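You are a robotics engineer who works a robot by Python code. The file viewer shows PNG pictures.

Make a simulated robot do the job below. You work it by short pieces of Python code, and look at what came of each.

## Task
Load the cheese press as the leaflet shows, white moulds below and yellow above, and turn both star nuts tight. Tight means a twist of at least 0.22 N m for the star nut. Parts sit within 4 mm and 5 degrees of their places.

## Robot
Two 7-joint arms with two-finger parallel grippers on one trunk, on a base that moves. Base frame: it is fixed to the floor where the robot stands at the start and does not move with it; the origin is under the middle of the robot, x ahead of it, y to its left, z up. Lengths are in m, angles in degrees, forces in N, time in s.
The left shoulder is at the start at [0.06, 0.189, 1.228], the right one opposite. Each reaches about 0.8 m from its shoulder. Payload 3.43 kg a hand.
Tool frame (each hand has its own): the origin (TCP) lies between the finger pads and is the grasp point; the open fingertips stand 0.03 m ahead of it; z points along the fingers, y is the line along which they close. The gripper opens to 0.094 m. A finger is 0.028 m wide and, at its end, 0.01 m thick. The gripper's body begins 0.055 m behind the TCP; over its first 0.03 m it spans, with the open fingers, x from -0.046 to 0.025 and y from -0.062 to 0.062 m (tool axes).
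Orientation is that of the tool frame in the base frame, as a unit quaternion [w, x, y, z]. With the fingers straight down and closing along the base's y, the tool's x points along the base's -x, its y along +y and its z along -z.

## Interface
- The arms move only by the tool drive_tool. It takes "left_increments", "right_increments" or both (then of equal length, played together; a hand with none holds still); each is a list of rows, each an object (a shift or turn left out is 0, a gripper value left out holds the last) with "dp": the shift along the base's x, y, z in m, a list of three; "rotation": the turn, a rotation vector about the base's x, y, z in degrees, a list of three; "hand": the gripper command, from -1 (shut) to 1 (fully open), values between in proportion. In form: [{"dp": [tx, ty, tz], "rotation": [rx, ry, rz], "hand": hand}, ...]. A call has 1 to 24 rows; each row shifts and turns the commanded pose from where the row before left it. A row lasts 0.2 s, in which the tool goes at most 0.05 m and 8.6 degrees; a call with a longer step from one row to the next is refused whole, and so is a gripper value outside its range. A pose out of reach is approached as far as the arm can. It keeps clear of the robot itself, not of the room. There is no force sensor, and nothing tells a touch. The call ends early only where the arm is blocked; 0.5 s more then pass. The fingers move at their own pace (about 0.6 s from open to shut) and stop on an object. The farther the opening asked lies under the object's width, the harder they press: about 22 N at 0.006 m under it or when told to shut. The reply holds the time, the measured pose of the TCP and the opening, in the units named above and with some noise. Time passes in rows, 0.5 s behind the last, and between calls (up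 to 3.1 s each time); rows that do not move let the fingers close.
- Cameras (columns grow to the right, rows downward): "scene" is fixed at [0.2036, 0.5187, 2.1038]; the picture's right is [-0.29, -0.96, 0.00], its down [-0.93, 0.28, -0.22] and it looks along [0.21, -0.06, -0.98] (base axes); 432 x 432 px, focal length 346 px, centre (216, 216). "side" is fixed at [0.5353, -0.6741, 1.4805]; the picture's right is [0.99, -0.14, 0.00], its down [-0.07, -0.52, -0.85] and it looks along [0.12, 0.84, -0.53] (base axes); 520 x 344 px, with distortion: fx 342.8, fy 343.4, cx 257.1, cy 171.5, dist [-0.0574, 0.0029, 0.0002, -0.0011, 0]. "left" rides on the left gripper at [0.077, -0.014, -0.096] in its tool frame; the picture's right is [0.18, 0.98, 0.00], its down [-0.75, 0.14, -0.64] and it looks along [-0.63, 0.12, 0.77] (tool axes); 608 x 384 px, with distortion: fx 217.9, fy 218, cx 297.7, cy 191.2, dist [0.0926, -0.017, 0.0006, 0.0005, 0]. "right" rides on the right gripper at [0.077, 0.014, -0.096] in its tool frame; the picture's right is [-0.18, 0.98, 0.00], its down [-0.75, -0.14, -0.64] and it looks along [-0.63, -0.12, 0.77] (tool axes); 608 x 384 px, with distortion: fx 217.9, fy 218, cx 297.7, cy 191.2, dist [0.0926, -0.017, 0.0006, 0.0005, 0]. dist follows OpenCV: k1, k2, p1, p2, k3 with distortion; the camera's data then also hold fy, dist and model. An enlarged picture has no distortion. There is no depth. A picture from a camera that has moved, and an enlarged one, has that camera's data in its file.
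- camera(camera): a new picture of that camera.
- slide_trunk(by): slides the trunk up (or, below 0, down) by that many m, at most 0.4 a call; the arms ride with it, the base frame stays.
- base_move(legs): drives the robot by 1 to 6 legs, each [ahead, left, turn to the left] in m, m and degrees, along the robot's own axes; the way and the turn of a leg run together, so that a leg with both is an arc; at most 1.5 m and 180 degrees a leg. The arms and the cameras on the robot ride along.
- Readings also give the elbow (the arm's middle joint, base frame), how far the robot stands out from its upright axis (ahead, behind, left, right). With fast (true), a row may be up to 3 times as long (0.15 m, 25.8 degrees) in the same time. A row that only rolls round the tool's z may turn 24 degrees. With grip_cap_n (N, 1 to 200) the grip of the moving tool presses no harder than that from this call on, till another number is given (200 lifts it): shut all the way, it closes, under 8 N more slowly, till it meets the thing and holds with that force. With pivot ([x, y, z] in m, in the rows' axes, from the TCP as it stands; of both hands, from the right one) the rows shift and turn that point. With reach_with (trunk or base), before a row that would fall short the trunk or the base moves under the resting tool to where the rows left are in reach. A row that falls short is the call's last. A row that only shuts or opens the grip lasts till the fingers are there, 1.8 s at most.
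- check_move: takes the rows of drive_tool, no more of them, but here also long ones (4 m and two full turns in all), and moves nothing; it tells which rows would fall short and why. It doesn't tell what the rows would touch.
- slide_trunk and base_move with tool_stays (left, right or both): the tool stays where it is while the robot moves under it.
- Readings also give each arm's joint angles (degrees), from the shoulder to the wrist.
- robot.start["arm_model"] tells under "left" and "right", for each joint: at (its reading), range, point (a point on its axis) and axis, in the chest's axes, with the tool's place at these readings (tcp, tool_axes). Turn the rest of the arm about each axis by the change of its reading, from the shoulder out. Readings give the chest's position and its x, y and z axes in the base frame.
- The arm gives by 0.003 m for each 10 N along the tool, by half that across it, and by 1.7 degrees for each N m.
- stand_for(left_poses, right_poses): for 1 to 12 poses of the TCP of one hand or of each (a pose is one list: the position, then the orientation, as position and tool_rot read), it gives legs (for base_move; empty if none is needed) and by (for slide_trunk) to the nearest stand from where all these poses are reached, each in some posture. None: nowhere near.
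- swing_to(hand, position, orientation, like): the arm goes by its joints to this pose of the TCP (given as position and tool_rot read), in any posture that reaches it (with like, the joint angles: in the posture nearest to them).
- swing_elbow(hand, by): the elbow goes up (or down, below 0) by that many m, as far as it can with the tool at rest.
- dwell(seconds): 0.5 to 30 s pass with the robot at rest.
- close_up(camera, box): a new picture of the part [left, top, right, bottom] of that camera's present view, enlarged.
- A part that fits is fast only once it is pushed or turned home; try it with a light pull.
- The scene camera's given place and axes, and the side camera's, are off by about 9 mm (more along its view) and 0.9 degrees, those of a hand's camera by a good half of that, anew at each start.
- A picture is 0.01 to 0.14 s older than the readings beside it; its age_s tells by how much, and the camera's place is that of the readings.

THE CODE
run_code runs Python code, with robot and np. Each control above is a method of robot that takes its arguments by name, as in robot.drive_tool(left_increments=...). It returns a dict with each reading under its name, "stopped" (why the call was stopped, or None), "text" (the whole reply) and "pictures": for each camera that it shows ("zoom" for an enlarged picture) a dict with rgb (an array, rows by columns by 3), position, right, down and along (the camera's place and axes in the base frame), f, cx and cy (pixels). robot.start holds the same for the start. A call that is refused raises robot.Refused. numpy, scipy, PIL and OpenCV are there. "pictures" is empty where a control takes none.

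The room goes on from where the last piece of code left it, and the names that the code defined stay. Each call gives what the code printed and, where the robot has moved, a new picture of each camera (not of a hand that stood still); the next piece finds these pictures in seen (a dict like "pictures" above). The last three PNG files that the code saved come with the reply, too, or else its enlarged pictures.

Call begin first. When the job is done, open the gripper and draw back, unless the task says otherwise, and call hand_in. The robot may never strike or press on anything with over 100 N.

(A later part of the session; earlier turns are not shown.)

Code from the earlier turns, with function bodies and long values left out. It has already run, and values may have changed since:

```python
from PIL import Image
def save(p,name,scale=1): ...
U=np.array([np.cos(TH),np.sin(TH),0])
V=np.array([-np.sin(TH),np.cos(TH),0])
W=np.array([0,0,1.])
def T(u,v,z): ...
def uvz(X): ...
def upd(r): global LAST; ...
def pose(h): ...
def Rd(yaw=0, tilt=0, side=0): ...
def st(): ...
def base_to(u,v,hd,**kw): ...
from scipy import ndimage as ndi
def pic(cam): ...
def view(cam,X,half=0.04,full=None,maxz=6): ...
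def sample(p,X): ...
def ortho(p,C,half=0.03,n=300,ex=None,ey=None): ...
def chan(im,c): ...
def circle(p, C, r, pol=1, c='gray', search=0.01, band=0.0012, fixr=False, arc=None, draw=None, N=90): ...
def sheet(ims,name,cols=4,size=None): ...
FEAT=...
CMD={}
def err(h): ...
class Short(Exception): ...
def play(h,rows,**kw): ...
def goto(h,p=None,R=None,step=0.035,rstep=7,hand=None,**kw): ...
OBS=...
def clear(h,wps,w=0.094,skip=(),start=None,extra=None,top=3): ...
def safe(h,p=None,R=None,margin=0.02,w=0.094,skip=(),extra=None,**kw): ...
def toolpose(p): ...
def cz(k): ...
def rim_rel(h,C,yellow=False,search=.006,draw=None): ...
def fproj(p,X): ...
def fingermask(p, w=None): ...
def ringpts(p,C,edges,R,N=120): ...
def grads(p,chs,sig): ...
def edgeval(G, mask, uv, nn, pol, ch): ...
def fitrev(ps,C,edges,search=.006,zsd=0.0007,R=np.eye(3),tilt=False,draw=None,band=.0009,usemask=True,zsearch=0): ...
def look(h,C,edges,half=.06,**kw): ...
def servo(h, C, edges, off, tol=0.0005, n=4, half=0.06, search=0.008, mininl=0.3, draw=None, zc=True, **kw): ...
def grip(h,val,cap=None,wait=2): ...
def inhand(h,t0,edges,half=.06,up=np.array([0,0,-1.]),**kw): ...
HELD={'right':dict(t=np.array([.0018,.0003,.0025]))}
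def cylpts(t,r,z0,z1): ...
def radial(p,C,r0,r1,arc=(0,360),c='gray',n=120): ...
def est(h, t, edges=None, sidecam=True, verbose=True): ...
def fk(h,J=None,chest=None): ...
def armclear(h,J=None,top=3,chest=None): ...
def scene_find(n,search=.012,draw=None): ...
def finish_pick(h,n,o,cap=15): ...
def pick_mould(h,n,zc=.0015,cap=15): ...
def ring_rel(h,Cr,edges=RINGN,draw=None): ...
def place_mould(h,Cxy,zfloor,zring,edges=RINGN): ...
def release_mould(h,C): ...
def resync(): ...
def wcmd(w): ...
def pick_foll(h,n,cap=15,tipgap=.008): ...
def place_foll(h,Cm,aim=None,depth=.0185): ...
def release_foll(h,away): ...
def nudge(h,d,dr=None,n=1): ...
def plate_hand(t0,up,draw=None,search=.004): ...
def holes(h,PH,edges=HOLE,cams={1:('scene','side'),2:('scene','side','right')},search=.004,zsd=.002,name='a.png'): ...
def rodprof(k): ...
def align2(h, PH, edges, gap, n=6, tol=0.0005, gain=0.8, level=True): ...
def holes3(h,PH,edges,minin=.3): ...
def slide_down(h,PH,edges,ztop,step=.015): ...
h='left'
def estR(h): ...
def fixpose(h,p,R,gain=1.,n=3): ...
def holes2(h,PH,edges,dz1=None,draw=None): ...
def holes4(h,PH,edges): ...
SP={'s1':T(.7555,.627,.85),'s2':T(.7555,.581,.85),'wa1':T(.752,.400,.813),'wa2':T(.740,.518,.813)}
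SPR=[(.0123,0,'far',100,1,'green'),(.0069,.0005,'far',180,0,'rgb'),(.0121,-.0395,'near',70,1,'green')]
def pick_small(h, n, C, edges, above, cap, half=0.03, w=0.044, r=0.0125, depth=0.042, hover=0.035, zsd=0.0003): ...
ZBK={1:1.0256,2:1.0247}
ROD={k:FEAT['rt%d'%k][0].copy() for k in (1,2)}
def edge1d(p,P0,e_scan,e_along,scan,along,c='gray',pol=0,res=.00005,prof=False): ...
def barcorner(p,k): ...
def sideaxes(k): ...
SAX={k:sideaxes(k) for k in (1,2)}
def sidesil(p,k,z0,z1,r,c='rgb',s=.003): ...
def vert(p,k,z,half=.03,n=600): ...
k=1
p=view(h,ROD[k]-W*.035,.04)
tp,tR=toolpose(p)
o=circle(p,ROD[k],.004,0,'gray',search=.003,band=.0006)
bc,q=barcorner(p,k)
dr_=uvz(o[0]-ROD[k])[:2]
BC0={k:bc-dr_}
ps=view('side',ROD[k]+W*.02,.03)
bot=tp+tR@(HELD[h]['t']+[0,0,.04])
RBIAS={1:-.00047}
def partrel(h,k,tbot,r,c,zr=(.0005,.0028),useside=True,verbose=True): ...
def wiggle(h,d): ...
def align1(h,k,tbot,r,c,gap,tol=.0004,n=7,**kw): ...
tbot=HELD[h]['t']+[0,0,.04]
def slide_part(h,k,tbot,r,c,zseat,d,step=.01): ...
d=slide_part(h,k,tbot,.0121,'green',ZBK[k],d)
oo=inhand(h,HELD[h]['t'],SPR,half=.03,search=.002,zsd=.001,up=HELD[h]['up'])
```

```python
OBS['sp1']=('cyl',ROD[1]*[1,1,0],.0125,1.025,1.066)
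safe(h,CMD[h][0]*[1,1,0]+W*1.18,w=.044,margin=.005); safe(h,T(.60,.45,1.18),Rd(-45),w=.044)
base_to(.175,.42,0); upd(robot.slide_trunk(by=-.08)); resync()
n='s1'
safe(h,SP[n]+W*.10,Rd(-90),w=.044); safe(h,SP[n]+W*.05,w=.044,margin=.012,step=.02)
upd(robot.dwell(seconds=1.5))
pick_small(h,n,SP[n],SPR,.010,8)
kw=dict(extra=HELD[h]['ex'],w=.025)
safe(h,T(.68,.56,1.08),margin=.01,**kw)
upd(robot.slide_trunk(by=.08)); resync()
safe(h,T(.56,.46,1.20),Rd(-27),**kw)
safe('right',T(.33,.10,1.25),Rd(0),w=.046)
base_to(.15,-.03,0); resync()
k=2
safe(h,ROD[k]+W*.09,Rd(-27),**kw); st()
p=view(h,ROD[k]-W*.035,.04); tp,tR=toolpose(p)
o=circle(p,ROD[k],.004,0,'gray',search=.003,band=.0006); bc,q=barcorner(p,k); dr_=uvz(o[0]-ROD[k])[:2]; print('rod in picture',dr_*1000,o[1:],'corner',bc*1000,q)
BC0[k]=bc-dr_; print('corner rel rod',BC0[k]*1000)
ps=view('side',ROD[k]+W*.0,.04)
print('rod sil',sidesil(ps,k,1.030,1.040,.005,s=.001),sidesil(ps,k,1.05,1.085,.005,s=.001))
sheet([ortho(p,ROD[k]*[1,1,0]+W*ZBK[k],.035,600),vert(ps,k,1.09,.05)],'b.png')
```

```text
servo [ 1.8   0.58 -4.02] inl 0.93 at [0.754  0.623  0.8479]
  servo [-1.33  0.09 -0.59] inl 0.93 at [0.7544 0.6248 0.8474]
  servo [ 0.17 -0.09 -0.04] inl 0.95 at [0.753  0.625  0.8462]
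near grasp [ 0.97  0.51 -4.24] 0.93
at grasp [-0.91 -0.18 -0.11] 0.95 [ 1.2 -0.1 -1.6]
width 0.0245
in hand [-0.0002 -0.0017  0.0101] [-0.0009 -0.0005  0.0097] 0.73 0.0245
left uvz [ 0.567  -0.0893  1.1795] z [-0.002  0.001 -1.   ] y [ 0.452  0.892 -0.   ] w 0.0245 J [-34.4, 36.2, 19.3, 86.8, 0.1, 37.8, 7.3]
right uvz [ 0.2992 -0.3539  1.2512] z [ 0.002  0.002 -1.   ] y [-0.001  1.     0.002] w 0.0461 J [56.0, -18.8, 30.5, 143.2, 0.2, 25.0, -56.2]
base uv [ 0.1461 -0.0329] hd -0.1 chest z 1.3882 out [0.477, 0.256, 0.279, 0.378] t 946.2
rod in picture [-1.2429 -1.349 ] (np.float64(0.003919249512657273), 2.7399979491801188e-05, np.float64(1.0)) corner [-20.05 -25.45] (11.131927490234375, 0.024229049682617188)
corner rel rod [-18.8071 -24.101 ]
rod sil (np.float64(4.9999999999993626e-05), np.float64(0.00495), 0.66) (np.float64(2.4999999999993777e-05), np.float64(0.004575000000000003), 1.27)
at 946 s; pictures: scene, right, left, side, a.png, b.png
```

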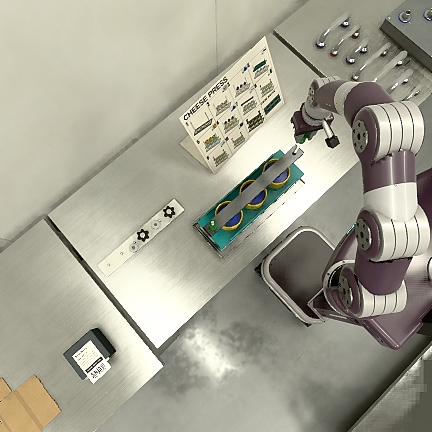

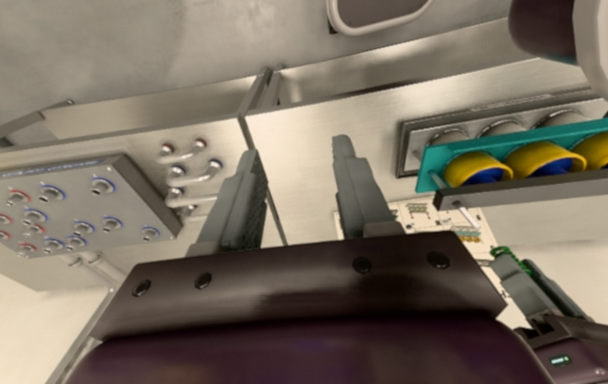

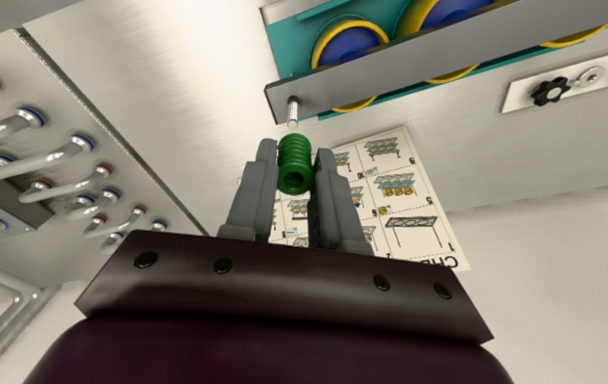

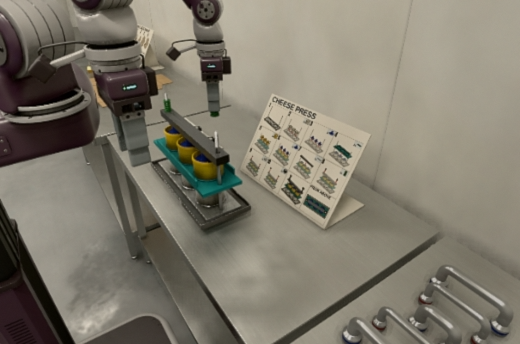

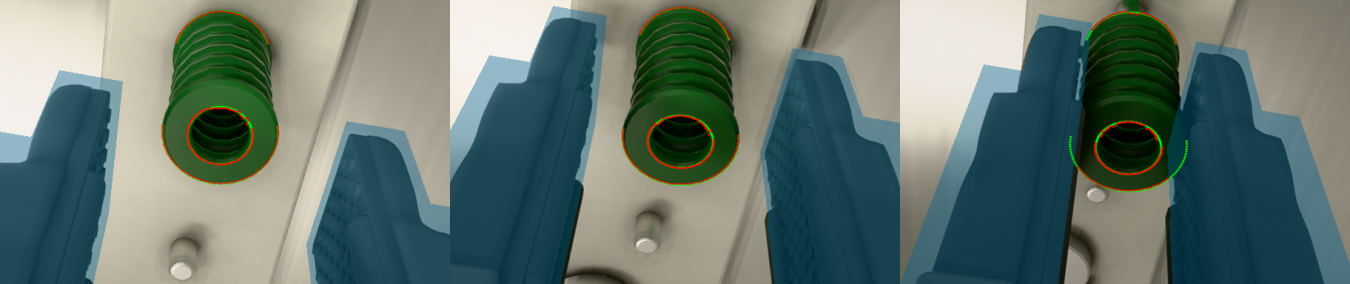

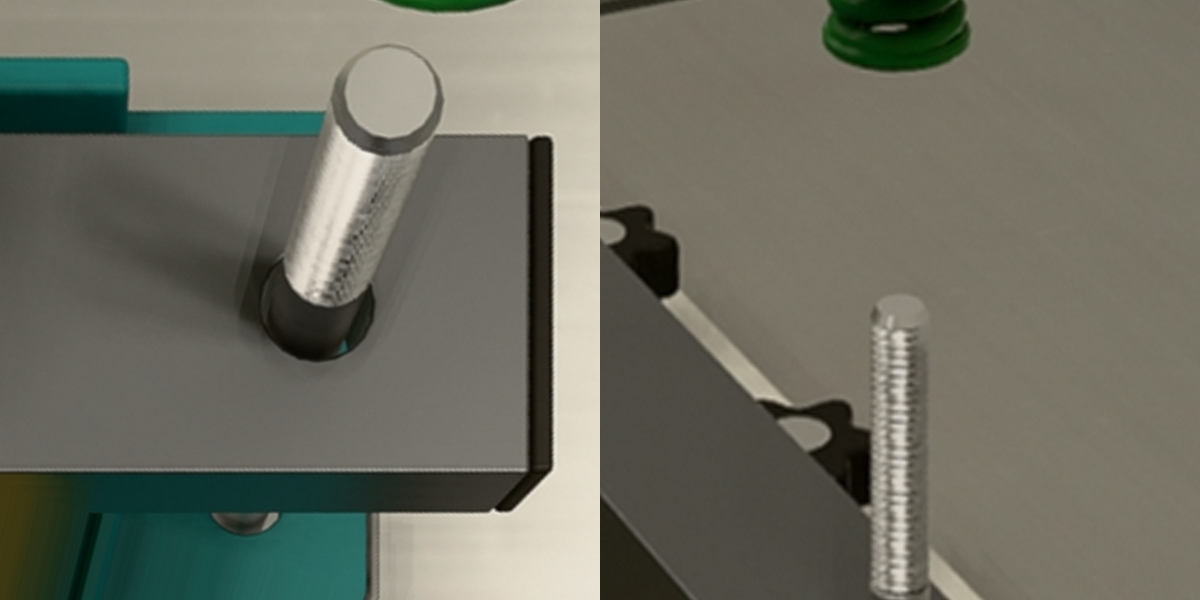

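```python
def barcorner(p,k):
    C=ROD[k]*[1,1,0]+W*ZBK[k]; sg=1 if k==1 else -1
    du,q1=edge1d(p,C,U,V*sg,(-.0235,-.0155),(-.015,.02),'gray',1)
    dv,q2=edge1d(p,C,V*sg,U,(.0195,.030),(-.017,-.004),'gray',-1)
    return np.array([du,dv*sg]),(q1,q2)
bc,q=barcorner(p,k); BC0[k]=bc-dr_; print(BC0,q); RBIAS[2]=0.00003
tbot=HELD[h]['t']+[0,0,.04]
d=align1(h,k,tbot,.0121,'green',.003,tol=.0005)
assert np.linalg.norm(d[:2])<.0009
for dz in (.003,.003,.004):
    nudge(h,-W*dz+d*[.3,.3,0],n=2); d=partrel(h,k,tbot,.0121,'green')
    if np.linalg.norm(d[:2])>.0018: break
oo=inhand(h,HELD[h]['t'],SPR,half=.03,search=.002,zsd=.001,up=HELD[h]['up']); print(oo['t'],HELD[h]['t'])
assert d[2]>.005 and abs(oo['t'][2]-HELD[h]['t'][2])<.0015
d=slide_part(h,k,tbot,.0121,'green',ZBK[k],d)
oo=inhand(h,HELD[h]['t'],SPR,half=.03,search=.002,zsd=.001,up=HELD[h]['up']); print(oo['t'],HELD[h]['t'])
assert abs(ROD[k][2]-d[2]-ZBK[k])<.002
print(grip(h,wcmd(.044))); goto(h,CMD[h][0]+W*.06,step=.015)
Image.fromarray(vert(view('side',ROD[k]-W*.03,.045),k,1.06,.045)).save('a.png')
```

```text
{1: array([-0.02  ,  0.0242]), 2: array([-0.0188, -0.0253])} (11.131927490234375, 7.76731014251709)
  own x -0.53 y -2.64 side 0.51 r 10.33 q 0.54 (unused) gap 40.4 q [12.9  8.7] err [-1.6  3.   0.9]
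  own x 1.17 y 0.27 side 2.56 r 12.12 q 0.93 gap 3.1 q [12.7  8.2] err [-0.5  1.7  1. ]
  own x -0.45 y -0.60 side 0.33 r 12.15 q 0.93 gap 3.1 q [12.1  7.9] err [ 0.5  2.7 -0.5]
  own x -0.83 y 0.72 side 0.36 r 12.07 q 0.94 gap 2.5 q [13.1  8.7] err [-0.5  2.2 -0.6]
  own x -1.02 y 0.05 side 0.46 r 11.58 q 0.59 gap 2.0 q [12.6  8.2] err [-0.1  2.6 -0.9]
  own x -1.32 y 0.48 side 0.03 r 11.85 q 0.89 gap -0.4 q [12.   7.7] err [-0.3  1.2 -0.5]
  own x -0.37 y -0.19 side 0.93 r 11.80 q 0.91 gap -3.6 q [11.   7.2] err [-1.   1.6 -0.5]
  own x -1.05 y -0.55 side -0.07 r 11.90 q 0.92 gap -7.1 q [11.7  7.8] err [ 0.2  1.6 -0.4]
[-0.0005 -0.0005  0.0091] [-0.0009 -0.0005  0.0097]
  own x -0.39 y 0.58  gap -16.2 q [11.7  7.6] err [-1.   0.3 -0.4]
Traceback (most recent call last):
  File "code102", line 16, in <module>
    d=slide_part(h,k,tbot,.0121,'green',ZBK[k],d)
  File "code100", line 6, in slide_part
    nudge(h,d*[.5,.5,0]-W*(min(step,left-.0025) if left>.004 else left+.0003),n=3); d=partrel(h,k,tbot,r,c,useside=False)
                                                                                      ~~~~~~~^^^^^^^^^^^^^^^^^^^^^^^^^^^^
  File "code99", line 13, in partrel
    if min(q)<1.5 or np.abs(sh).max()>.003: raise Short('corner fit %s %s'%(q,sh))
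                                            ^^^^^^^^^^^^^^^^^^^^^^^^^^^^^^^^^^^^^^
Short: corner fit (11.695755004882812, 7.574006080627441) [ 0.    -0.003]
at 954 s; pictures: scene, left, side, 2719_zoom.png, 2721_zoom.png, 2724_zoom.png
```

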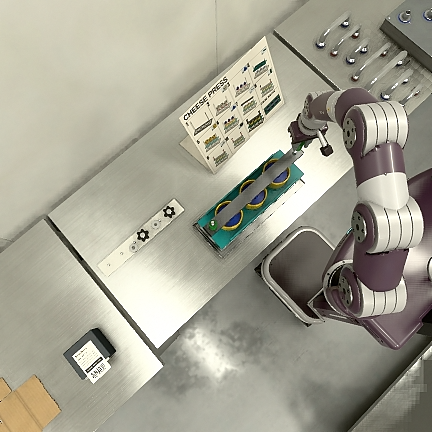

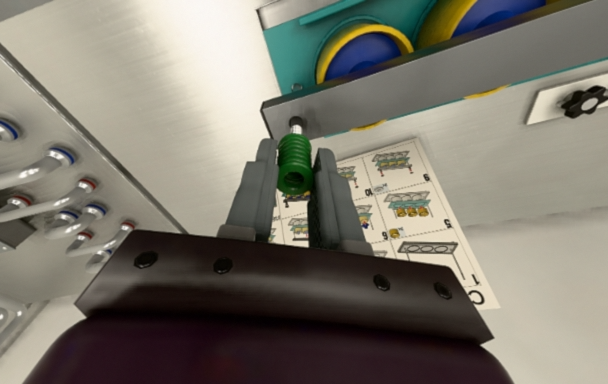

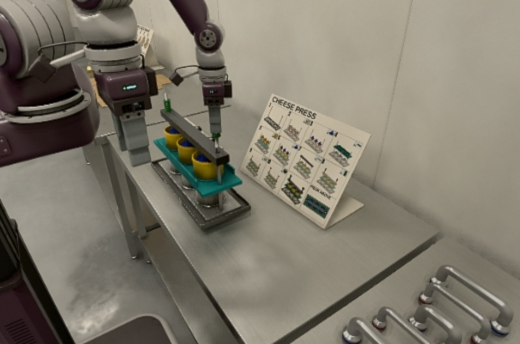

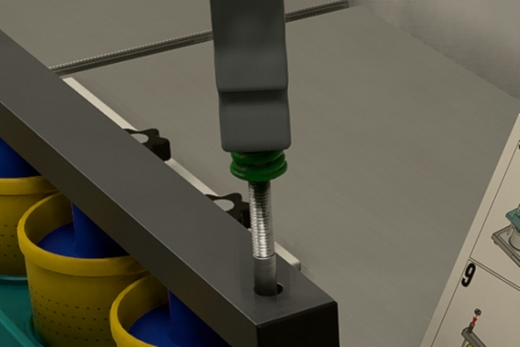

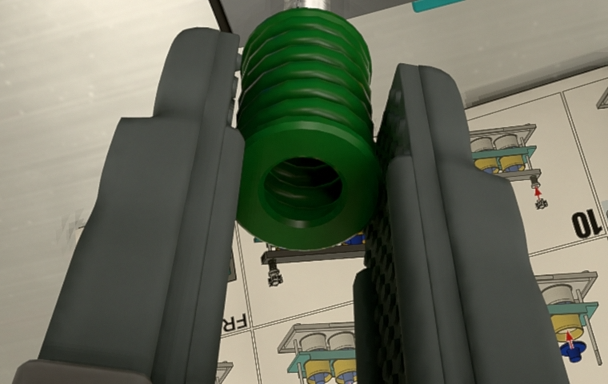

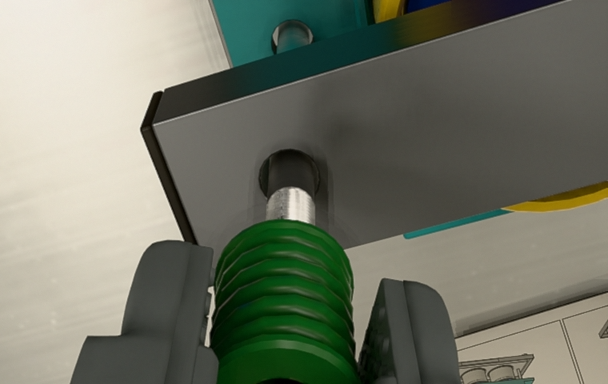

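```python
print('rod sil',sidesil(view('side',ROD[k]-W*.05,.03),k,1.030,1.040,.005,s=.002), 'rod1 top',uvz(circle(view('scene',ROD[1],.02),ROD[1],.004,0,'gray',search=.003,band=.0006)[0]-ROD[1])*1000)
XB={'v':0.}
def partrel(h,k,tbot,r,c,zr=(.0005,.0028),useside=True,verbose=True):
    p=view(h,ROD[k]*[1,1,0]+W*(ZBK[k]+.01),.04); tp,tR=toolpose(p); bc,q=barcorner(p,k); sh=bc-BC0[k]
    rod=ROD[k]+U*sh[0]+V*sh[1]; bot=tp+tR@tbot; d=rod-bot; e,los=SAX[k]
    tcpz=(pose(h)[0]+pose(h)[1]@tbot)[2]; zb=(2*bot[2]+tcpz)/3; d[2]=ROD[k][2]-zb
    s=''; dx=d@e+XB['v']
    if useside:
        ps=view('side',ROD[k]*[1,1,0]+W*zb,.03); m,rr,qs=sidesil(ps,k,zb+zr[0],zb+zr[1],r,c); dxs=RBIAS[k]-m; s='side %.2f r %.2f q %.2f'%(dxs*1000,rr*1000,qs)
        if abs(rr-r)<.0007 and abs(dxs-dx)<.0025: XB['v']+=.5*(dxs-dx); dx=.8*dxs+.2*dx
        else: s+=' (unused)'
    if verbose: print('  x %.2f (own %.2f) y %.2f'%(dx*1000,d@e*1000,d@los*1000),s,'gap %.1f'%(-d[2]*1000),'q',np.round(q,1),'err',err(h)[0].round(1))
    if min(q)<1.5 or np.abs(sh).max()>.0042: raise Short('corner fit %s %s'%(q,sh))
    return e*dx+los*(d@los)+W*d[2]
XB['v']=.0011
d=partrel(h,k,tbot,.0121,'green')
d=slide_part(h,k,tbot,.0121,'green',ZBK[k],d)
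oo=inhand(h,HELD[h]['t'],SPR,half=.03,search=.002,zsd=.001,up=HELD[h]['up']); print(oo['t'],HELD[h]['t'])
assert abs(ROD[k][2]-d[2]-ZBK[k])<.002
print(grip(h,wcmd(.044))); goto(h,CMD[h][0]+W*.06,step=.015)
Image.fromarray(vert(view('side',ROD[k]-W*.03,.045),k,1.06,.045)).save('a.png')
```

```text
rod sil (np.float64(-0.00012500000000000358), np.float64(0.004925000000000008), 0.73) rod1 top [ 0.0392 -0.011   0.    ]
  x 0.65 (own -0.39) y 0.58 side 0.63 r 12.15 q 1.17 gap -16.2 q [11.6  7.5] err [-1.   0.3 -0.4]
  x 0.24 (own -0.82) y 0.22  gap -27.6 q [12.5  8.3] err [-0.1  2.2 -1.2]
  x -0.18 (own -1.24) y -0.00  gap -36.6 q [11.6  7.6] err [0.2 0.8 0.2]
  x 0.66 (own -0.40) y 0.31  gap -45.9 q [9.6 7.9] err [0.1 1.4 0.4]
  x 0.03 (own -1.04) y 0.16  gap -54.3 q [9.9 7.6] err [-0.1  0.8  2.4]
  x -0.61 (own -1.68) y 0.14  gap -63.2 q [8.2 6.3] err [-1.2  2.3  1.4]
[-0.0001 -0.0006  0.0087] [-0.0009 -0.0005  0.0097]
0.0436
at 961 s; pictures: scene, left, side, a.png
```

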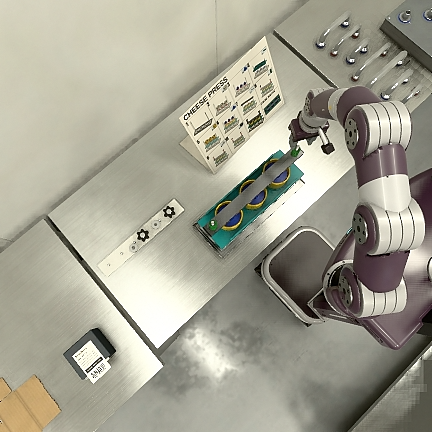

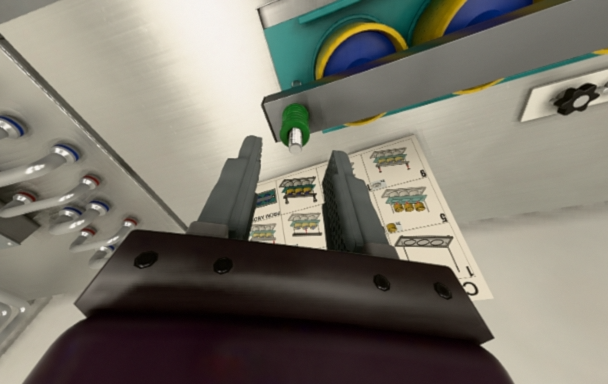

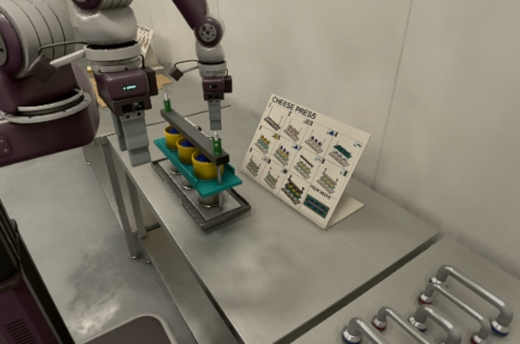

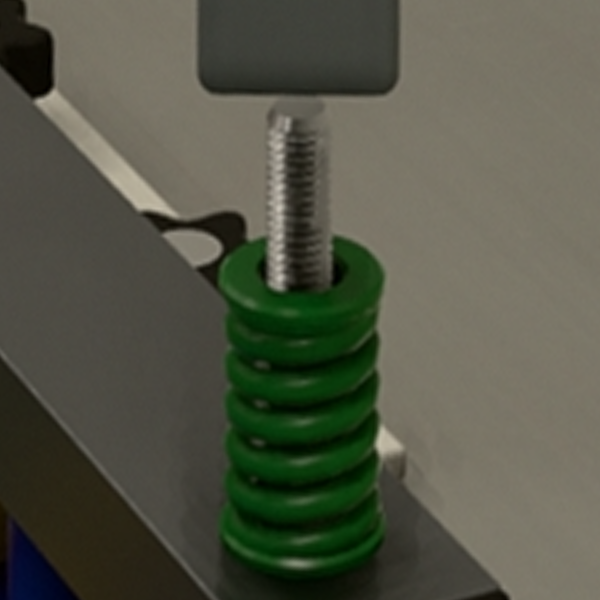

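```python
OBS['sp2']=('cyl',ROD[2]*[1,1,0],.0125,1.025,1.066)
safe(h,CMD[h][0]*[1,1,0]+W*1.2,w=.044,margin=.005); safe(h,T(.52,.10,1.22),Rd(-45),w=.044,hand=wcmd(.048))
base_to(.175,.30,0); upd(robot.slide_trunk(by=-.09)); resync()
WASH=[(.0161,0,'far',180,0,'rgb'),(.0065,0,'far',180,0,'rgb')]
SP['wa1'][2]=SP['wa2'][2]=.8155
n='wa2'
print(clear(h,[(SP[n]+W*.023,Rd(-70))],start=(SP[n]+W*.1,Rd(-70)),w=.048,top=5))
safe(h,SP[n]+W*.13,Rd(-70),w=.048); safe(h,SP[n]+W*.07,w=.048,margin=.008,step=.02)
upd(robot.dwell(seconds=1.5))
dr=[]; o=look(h,SP[n],WASH,half=.03,draw=dr,zsd=.002); print(uvz(o['C']),o['inl'],o['t']); sheet(dr,'a.png',size=1100)
```

```text
[('strip', 0.0015), ('wa2', 0.0071), ('table', 0.0085), ('peg2', 0.0142), ('nut2', 0.0182)]
[0.741  0.517  0.8168] 0.9625 [ 0.001  -0.0021  0.0679]
at 974 s; pictures: scene, right, left, side, a.png
```

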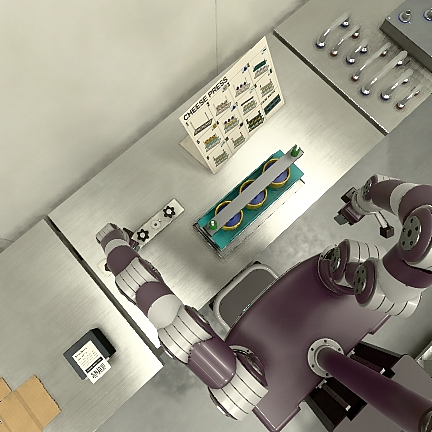

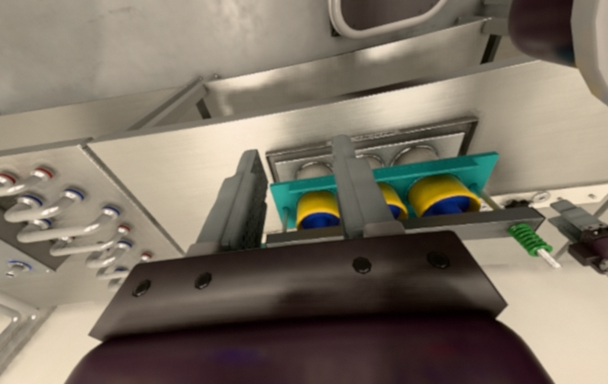

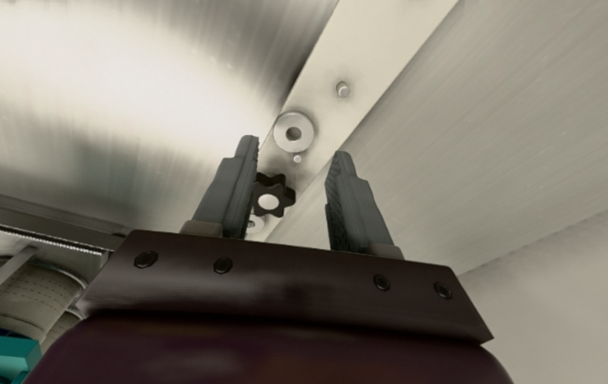

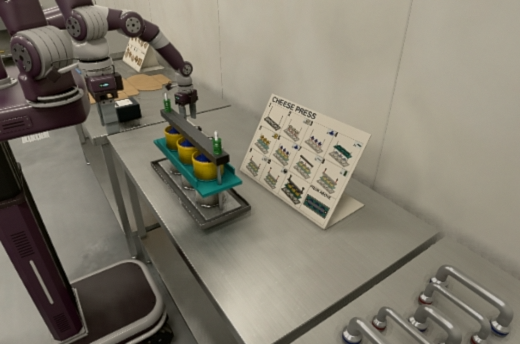

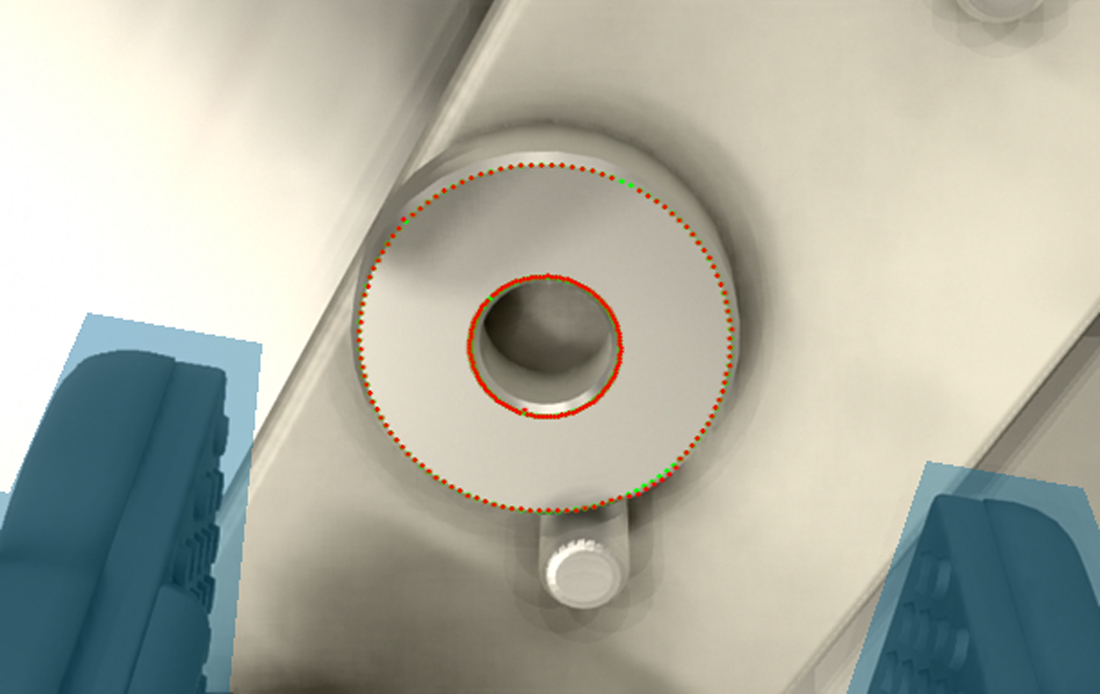

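```python
SP['wa1'][2]=SP['wa2'][2]=.8158
pick_small(h,n,SP[n],WASH,.0232,10,w=.048,r=.017,depth=.008,hover=.025,zsd=.0005)
kw=dict(extra=HELD[h]['ex'],w=.035)
safe(h,T(.70,.50,1.05),margin=.008,**kw)
upd(robot.slide_trunk(by=.08)); resync()
safe(h,T(.62,.42,1.17),Rd(-19),**kw)
k=1; tbot=HELD[h]['t']+[0,0,.008]
safe(h,ROD[k]+W*(tbot[2]+.015),Rd(-19),margin=.008,**kw); st()
oo=inhand(h,HELD[h]['t'],WASH,half=.03,search=.002,zsd=.002,up=HELD[h]['up'],tilt=True); print(oo['t'],oo['up'],oo['inl'])
XB['v']=0; d=partrel(h,k,tbot,.017,'rgb',zr=(.0015,.006))
save(view(h,ROD[k]-W*.02,.045),'b.png',1.7); Image.fromarray(vert(view('side',ROD[k],.03),k,1.095,.03)).save('c.png')
```

```text
servo [ -1.41   0.23 -19.78] inl 0.97 at [0.741  0.517  0.8168]
  servo [-0.3   0.64  0.32] inl 0.98 at [0.7402 0.5167 0.8159]
  servo [ 0.91 -0.09  0.14] inl 1.0 at [0.7403 0.5176 0.8174]
  servo [-0.19  0.14  0.17] inl 0.99 at [0.7408 0.5172 0.8158]
near grasp [ 0.41 -0.3  -3.65] 0.92
at grasp [ 0.28 -0.73 -0.25] 0.93 [-0.5  0.9 -1.7]
width 0.031
in hand [-0.0007 -0.0008  0.0235] [ 0.     -0.0007  0.024 ] 0.81 0.031
left uvz [0.5695 0.2668 1.1371] z [ 0.001  0.002 -1.   ] y [0.332 0.943 0.002] w 0.031 J [-33.5, 33.0, 25.6, 92.7, -0.1, 28.8, 14.4]
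right uvz [ 0.3262 -0.0223  1.2409] z [ 0.002 -0.    -1.   ] y [ 0.001  1.    -0.   ] w 0.0461 J [56.0, -18.3, 29.1, 143.8, 0.2, 25.2, -56.2]
base uv [0.1754 0.3033] hd -0.3 chest z 1.3762 out [0.449, 0.253, 0.278, 0.378] t 989.6
[ 0.0003 -0.0007  0.0235] [-0.024   0.0061 -0.9997] 0.725
  x -0.46 (own -0.46) y -0.36 side 0.08 r 15.60 q 2.34 (unused) gap 15.5 q [10.1  6.7] err [0.5 0.4 1.4]
at 990 s; pictures: scene, right, left, side, a.png, b.png, c.png
```

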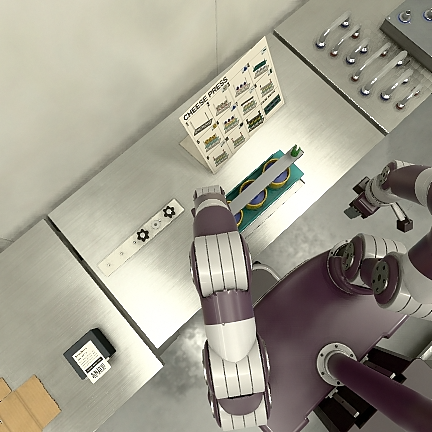

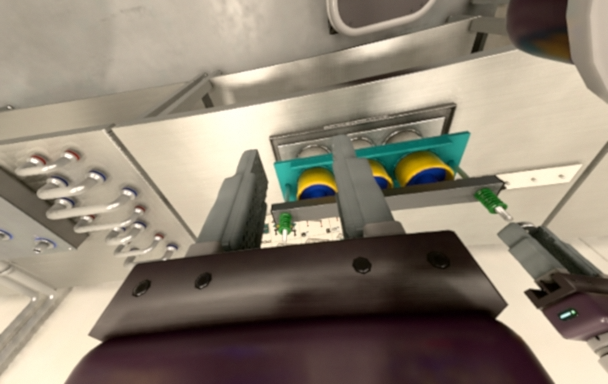

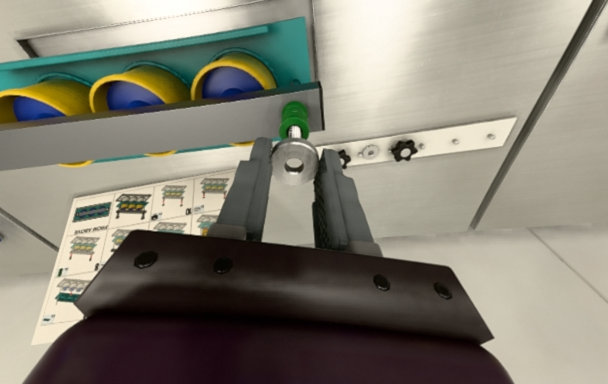

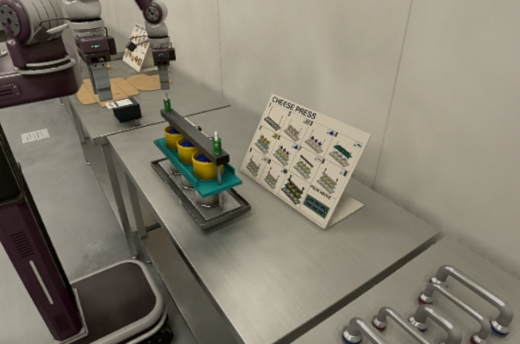

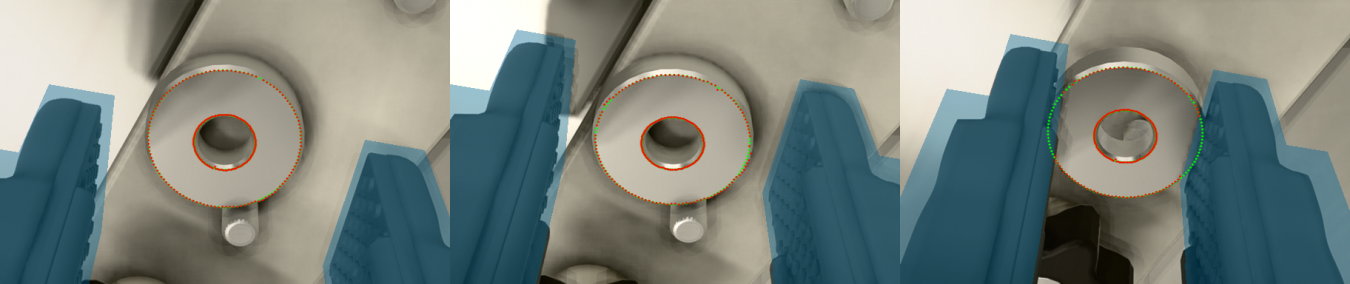

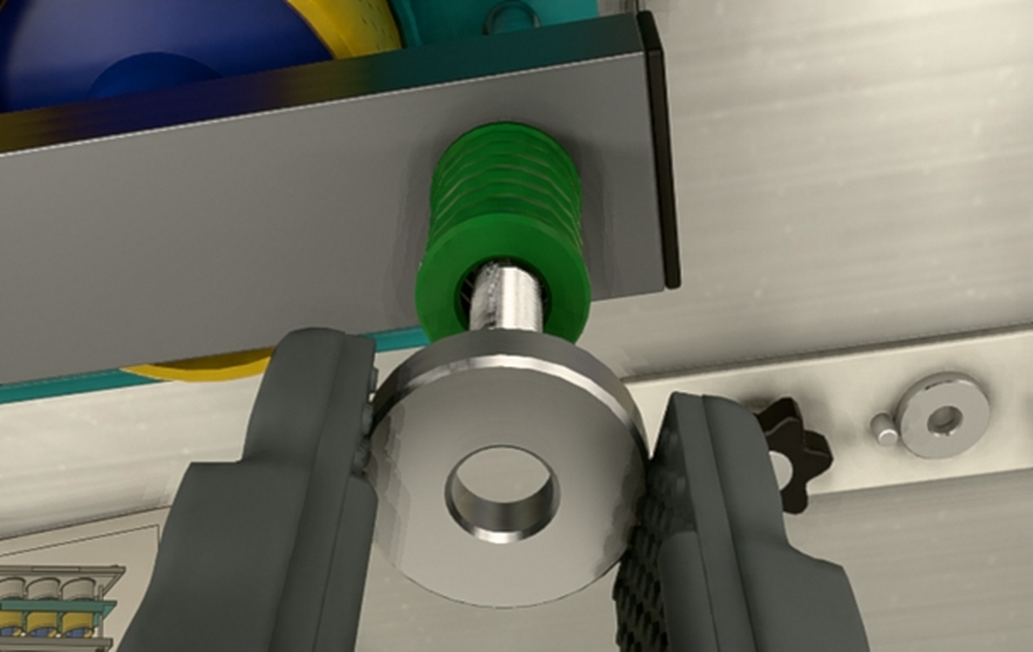

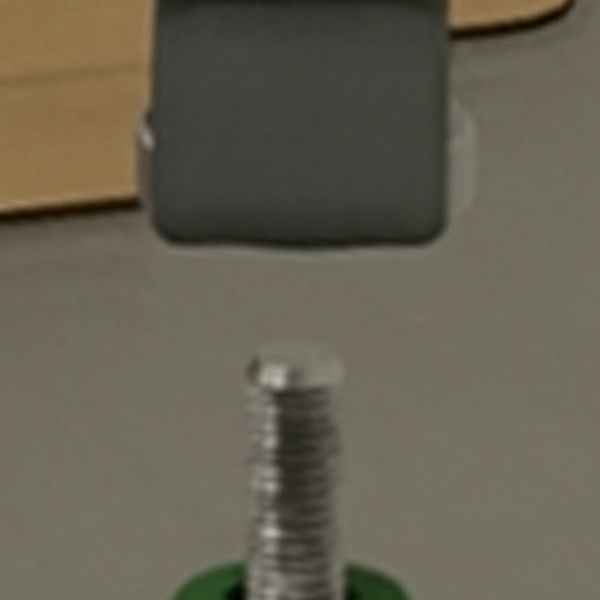

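```python
import inspect
st()
```

```text
left uvz [0.5695 0.2668 1.1371] z [ 0.001  0.002 -1.   ] y [0.332 0.943 0.002] w 0.031 J [-33.5, 33.0, 25.6, 92.7, -0.1, 28.8, 14.4]
right uvz [ 0.3262 -0.0223  1.2409] z [ 0.002 -0.    -1.   ] y [ 0.001  1.    -0.   ] w 0.0461 J [56.0, -18.3, 29.1, 143.8, 0.2, 25.2, -56.2]
base uv [0.1754 0.3033] hd -0.3 chest z 1.3762 out [0.449, 0.253, 0.278, 0.378] t 989.6
at 990 s; pictures: none, as the robot has not moved
```

```python
print(HELD['left'], tbot, XB, SAX, RBIAS)
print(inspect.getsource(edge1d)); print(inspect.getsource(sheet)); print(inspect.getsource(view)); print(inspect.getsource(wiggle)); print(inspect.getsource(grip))
h='left';k=1
ps=view('side',ROD[k]*[1,1,0]+W*1.10,.04)
im=vert(ps,k,1.10,.03)
print(type(im))
p=view(h,ROD[k],.04)
save(p,'b.png',1)
from PIL import Image
Image.fromarray(im if isinstance(im,np.ndarray) else im['rgb']).save('a.png')
```

```text
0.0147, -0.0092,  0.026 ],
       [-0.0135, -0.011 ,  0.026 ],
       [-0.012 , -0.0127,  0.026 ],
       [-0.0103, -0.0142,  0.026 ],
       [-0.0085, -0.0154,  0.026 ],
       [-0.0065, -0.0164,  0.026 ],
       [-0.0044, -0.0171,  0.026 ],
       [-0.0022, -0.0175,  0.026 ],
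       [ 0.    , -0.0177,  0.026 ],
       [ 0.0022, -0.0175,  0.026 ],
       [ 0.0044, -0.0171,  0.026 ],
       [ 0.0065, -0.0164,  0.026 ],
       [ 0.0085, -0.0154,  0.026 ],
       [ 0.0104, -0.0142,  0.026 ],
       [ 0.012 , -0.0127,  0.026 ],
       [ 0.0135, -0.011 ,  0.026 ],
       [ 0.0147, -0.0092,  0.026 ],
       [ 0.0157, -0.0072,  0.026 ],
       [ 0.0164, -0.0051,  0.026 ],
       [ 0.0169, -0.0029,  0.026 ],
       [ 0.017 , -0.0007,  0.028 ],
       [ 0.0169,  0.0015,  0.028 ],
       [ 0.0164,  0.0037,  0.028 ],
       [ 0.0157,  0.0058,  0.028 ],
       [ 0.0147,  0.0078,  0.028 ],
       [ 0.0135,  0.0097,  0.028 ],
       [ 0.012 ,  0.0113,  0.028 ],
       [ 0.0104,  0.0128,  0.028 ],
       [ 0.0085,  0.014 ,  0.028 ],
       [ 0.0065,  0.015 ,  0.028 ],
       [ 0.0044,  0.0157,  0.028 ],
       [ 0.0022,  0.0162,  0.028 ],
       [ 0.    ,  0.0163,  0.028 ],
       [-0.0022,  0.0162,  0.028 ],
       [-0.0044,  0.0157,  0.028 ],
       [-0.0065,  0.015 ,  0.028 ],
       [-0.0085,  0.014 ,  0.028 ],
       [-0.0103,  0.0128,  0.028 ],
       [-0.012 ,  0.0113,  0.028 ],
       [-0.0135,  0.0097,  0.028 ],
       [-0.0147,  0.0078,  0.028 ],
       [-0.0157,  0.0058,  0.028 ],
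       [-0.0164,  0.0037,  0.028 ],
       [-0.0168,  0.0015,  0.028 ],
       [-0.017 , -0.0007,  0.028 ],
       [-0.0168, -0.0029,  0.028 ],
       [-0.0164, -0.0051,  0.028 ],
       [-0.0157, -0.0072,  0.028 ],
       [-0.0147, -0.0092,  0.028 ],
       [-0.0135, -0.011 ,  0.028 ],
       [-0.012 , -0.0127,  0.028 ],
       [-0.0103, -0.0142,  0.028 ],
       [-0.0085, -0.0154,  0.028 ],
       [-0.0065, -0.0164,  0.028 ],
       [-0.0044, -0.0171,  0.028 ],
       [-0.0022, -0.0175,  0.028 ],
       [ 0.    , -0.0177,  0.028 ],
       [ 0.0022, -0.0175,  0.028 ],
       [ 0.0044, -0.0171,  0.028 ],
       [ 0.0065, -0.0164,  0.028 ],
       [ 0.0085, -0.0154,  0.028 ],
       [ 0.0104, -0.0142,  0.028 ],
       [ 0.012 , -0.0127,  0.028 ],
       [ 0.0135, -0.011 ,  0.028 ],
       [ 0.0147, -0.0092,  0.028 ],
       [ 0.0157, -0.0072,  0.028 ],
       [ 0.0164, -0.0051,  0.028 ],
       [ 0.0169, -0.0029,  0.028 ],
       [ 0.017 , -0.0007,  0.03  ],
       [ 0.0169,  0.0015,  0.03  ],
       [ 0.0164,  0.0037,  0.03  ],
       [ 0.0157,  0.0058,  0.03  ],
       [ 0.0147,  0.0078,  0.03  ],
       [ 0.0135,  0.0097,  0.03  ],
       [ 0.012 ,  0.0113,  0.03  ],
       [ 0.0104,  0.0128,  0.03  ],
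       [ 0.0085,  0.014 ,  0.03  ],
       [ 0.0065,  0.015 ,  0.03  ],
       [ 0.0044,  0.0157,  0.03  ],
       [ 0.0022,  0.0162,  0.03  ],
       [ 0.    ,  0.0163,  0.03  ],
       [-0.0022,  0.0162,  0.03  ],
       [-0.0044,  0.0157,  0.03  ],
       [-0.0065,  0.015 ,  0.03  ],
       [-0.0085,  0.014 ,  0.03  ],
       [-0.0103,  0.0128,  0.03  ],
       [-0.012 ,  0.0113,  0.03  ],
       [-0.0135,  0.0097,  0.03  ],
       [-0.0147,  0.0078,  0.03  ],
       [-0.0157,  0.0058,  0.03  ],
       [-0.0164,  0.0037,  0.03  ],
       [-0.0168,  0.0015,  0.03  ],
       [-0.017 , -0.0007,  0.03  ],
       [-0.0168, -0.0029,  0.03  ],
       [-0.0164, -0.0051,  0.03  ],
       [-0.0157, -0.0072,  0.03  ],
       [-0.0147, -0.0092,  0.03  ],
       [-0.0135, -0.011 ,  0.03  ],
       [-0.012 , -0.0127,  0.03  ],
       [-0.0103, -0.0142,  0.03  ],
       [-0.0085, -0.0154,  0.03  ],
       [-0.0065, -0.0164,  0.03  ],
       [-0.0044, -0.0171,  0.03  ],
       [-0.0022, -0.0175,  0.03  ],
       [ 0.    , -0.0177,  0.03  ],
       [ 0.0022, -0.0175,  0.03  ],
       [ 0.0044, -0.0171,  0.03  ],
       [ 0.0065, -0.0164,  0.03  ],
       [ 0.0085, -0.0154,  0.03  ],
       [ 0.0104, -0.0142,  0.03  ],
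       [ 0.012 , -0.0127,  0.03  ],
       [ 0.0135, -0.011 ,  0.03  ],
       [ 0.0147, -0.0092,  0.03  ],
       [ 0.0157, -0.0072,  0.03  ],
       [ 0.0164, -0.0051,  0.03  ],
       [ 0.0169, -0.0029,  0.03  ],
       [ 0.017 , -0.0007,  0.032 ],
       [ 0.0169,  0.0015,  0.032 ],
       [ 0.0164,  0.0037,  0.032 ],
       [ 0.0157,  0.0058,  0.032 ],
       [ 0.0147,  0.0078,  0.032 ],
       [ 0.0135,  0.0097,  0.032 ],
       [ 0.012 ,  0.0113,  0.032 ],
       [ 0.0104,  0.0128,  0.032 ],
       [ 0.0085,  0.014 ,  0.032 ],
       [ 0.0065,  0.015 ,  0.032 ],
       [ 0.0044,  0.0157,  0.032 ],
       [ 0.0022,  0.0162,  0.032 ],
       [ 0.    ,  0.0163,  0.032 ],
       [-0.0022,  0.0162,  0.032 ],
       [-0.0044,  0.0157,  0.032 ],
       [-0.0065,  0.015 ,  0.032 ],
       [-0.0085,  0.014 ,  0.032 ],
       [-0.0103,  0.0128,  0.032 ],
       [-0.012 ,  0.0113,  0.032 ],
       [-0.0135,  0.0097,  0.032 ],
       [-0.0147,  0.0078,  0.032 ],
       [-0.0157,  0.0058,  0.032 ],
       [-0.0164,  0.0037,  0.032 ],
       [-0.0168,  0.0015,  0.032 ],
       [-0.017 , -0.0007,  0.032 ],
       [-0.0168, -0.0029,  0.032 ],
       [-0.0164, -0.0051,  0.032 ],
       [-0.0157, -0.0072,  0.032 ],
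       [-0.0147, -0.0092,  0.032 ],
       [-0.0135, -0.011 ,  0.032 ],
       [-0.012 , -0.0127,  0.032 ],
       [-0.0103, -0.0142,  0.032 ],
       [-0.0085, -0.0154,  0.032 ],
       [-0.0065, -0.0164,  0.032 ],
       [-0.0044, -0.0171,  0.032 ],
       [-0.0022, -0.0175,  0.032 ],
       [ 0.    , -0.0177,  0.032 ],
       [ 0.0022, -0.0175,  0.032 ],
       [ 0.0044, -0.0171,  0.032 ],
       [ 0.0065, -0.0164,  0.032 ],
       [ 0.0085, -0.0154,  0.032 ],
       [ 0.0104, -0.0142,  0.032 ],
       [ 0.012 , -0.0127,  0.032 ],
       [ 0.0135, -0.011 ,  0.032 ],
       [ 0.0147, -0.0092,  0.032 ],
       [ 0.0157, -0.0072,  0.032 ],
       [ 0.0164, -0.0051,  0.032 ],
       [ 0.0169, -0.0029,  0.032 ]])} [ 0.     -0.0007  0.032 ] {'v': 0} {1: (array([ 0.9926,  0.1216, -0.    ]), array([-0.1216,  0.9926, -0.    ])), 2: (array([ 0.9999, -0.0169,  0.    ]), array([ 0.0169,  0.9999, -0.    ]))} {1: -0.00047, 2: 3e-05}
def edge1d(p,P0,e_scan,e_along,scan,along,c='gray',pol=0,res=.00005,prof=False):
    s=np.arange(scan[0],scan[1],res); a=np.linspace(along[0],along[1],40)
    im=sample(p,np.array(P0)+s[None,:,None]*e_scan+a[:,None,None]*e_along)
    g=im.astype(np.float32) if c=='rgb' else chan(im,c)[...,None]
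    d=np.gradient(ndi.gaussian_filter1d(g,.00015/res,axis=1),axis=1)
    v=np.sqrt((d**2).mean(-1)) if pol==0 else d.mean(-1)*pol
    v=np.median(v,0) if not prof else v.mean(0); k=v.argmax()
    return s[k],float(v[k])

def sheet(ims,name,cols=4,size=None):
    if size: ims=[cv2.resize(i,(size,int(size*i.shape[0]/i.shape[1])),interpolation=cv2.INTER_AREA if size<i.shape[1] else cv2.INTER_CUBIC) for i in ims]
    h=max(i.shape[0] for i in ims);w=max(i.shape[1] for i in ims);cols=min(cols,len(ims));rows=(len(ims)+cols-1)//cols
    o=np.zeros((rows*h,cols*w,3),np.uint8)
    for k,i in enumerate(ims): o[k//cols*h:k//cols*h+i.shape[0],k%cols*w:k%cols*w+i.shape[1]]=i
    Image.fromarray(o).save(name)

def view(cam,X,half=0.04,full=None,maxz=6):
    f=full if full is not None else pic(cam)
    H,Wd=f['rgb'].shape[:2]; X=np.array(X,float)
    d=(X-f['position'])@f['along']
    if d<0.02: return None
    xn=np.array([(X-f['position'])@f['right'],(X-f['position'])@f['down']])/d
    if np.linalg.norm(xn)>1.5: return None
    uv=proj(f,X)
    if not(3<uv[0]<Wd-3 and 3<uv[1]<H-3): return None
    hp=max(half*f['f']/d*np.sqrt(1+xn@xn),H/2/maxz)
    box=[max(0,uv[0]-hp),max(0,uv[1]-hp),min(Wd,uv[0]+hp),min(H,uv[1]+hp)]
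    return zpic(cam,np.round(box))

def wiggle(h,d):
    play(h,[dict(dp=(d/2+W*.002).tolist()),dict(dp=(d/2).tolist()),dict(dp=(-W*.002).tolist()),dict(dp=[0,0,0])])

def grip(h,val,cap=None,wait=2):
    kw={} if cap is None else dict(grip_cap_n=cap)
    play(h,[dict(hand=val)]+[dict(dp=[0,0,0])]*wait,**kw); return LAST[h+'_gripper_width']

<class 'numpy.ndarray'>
at 990 s; pictures: b.png, a.png
```

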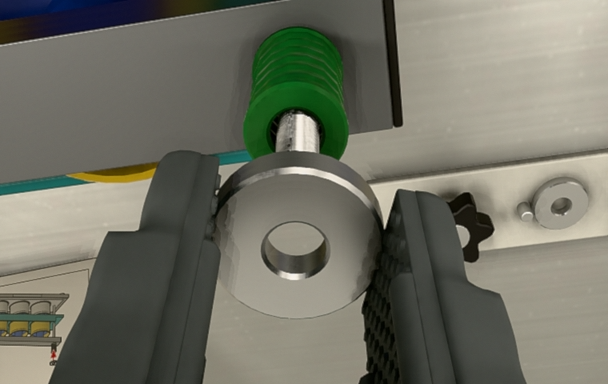

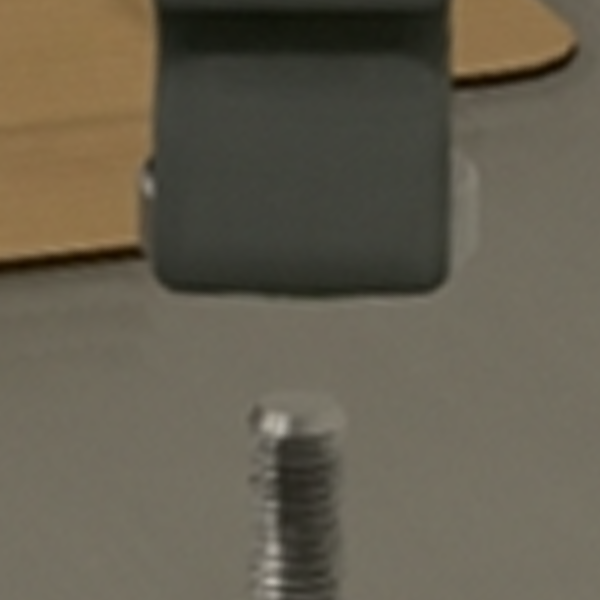

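```python
XB['v']=-.0005
d=align1(h,k,tbot,.017,'rgb',.003,useside=False,tol=.0003)
ps=view('side',ROD[k]*[1,1,0]+W*1.09,.04)
im=vert(ps,k,1.085,.03)
p=view(h,ROD[k],.03)
sheet([im,p['rgb']],'a.png')
```

```text
x -0.98 (own -0.48) y -0.31  gap 15.5 q [10.2  6.8] err [0.5 0.4 1.4]
  x 1.62 (own 2.12) y -0.59  gap 3.6 q [10.6  6.4] err [-0.3  2.7  1.5]
  x 0.04 (own 0.54) y 0.48  gap 3.7 q [9.9 6.3] err [0.2 1.1 2.3]
  x -0.00 (own 0.50) y -0.36  gap 3.3 q [10.1  6.3] err [-0.7  1.3  2.5]
  x -0.29 (own 0.21) y -0.43  gap 3.7 q [9.5 6.2] err [1.3 3.2 1.5]
  x 0.74 (own 1.24) y 0.05  gap 2.0 q [9.7 6.1] err [ 0.9  1.7 -0.1]
  x -0.21 (own 0.29) y -0.37  gap 1.8 q [9.2 5.6] err [-0.6  1.1 -0.1]
at 995 s; pictures: scene, left, side, a.png
```

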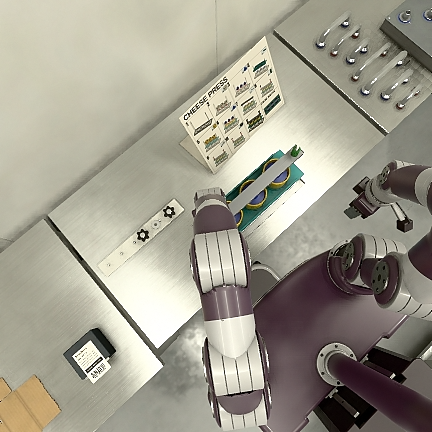

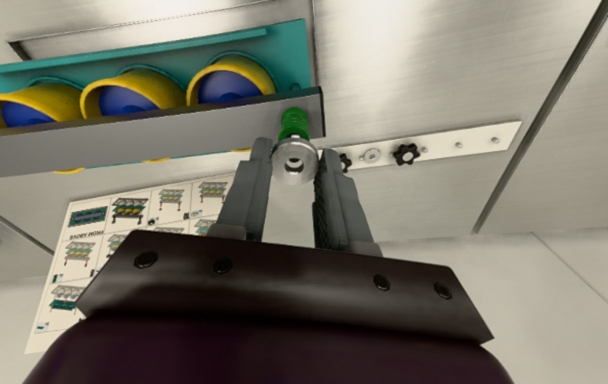

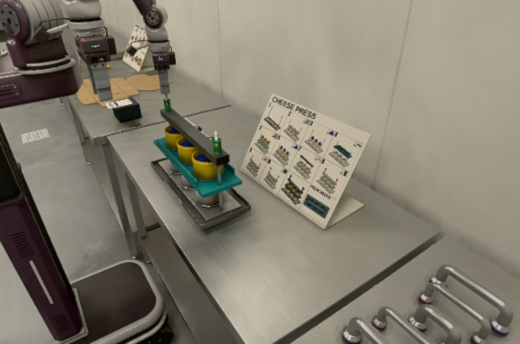

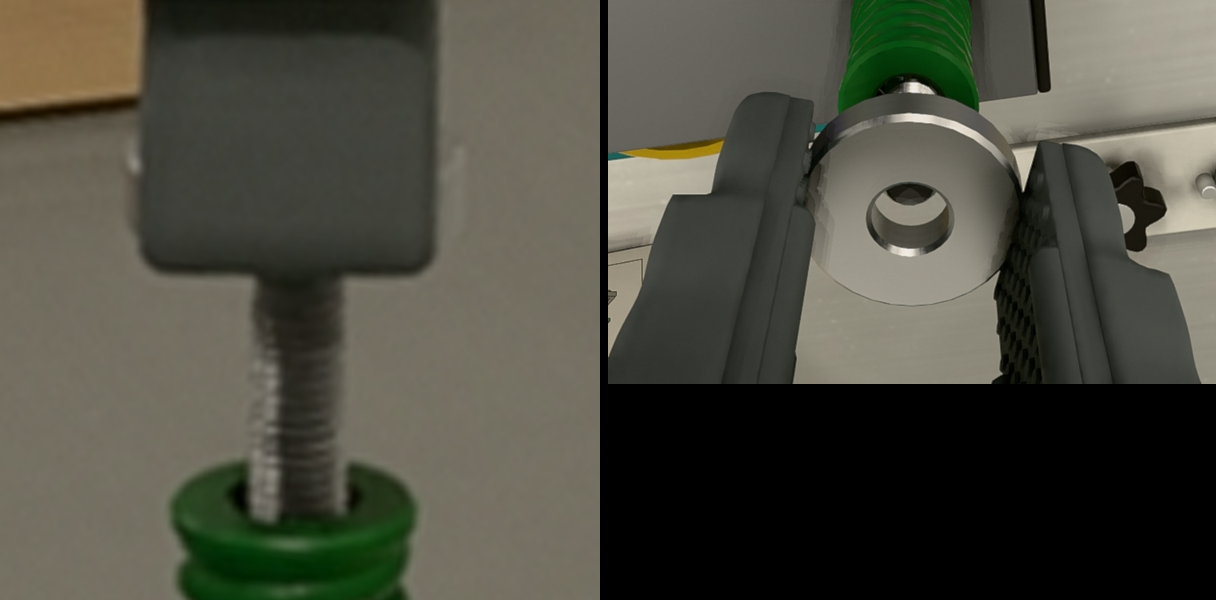

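```python
ims=[]
for i in range(3):
    nudge(h,d*[.5,.5,0]-W*.003,n=2); d=partrel(h,k,tbot,.017,'rgb',useside=False)
    ims.append(view(h,ROD[k],.025)['rgb'])
    if err(h)[0][2]>4: break
sheet(ims,'a.png',cols=2)
```

```text
x -0.31 (own 0.19) y 0.20  gap -0.2 q [9.9 6.3] err [-0.3  1.5  1.4]
  x 0.48 (own 0.98) y 0.56  gap -3.0 q [10.6  6.4] err [-0.8  1.7  1.4]
  x 1.01 (own 1.51) y -0.26  gap -5.9 q [10.1  6.3] err [-0.9  3.2  0.3]
at 997 s; pictures: scene, left, side, a.png
```

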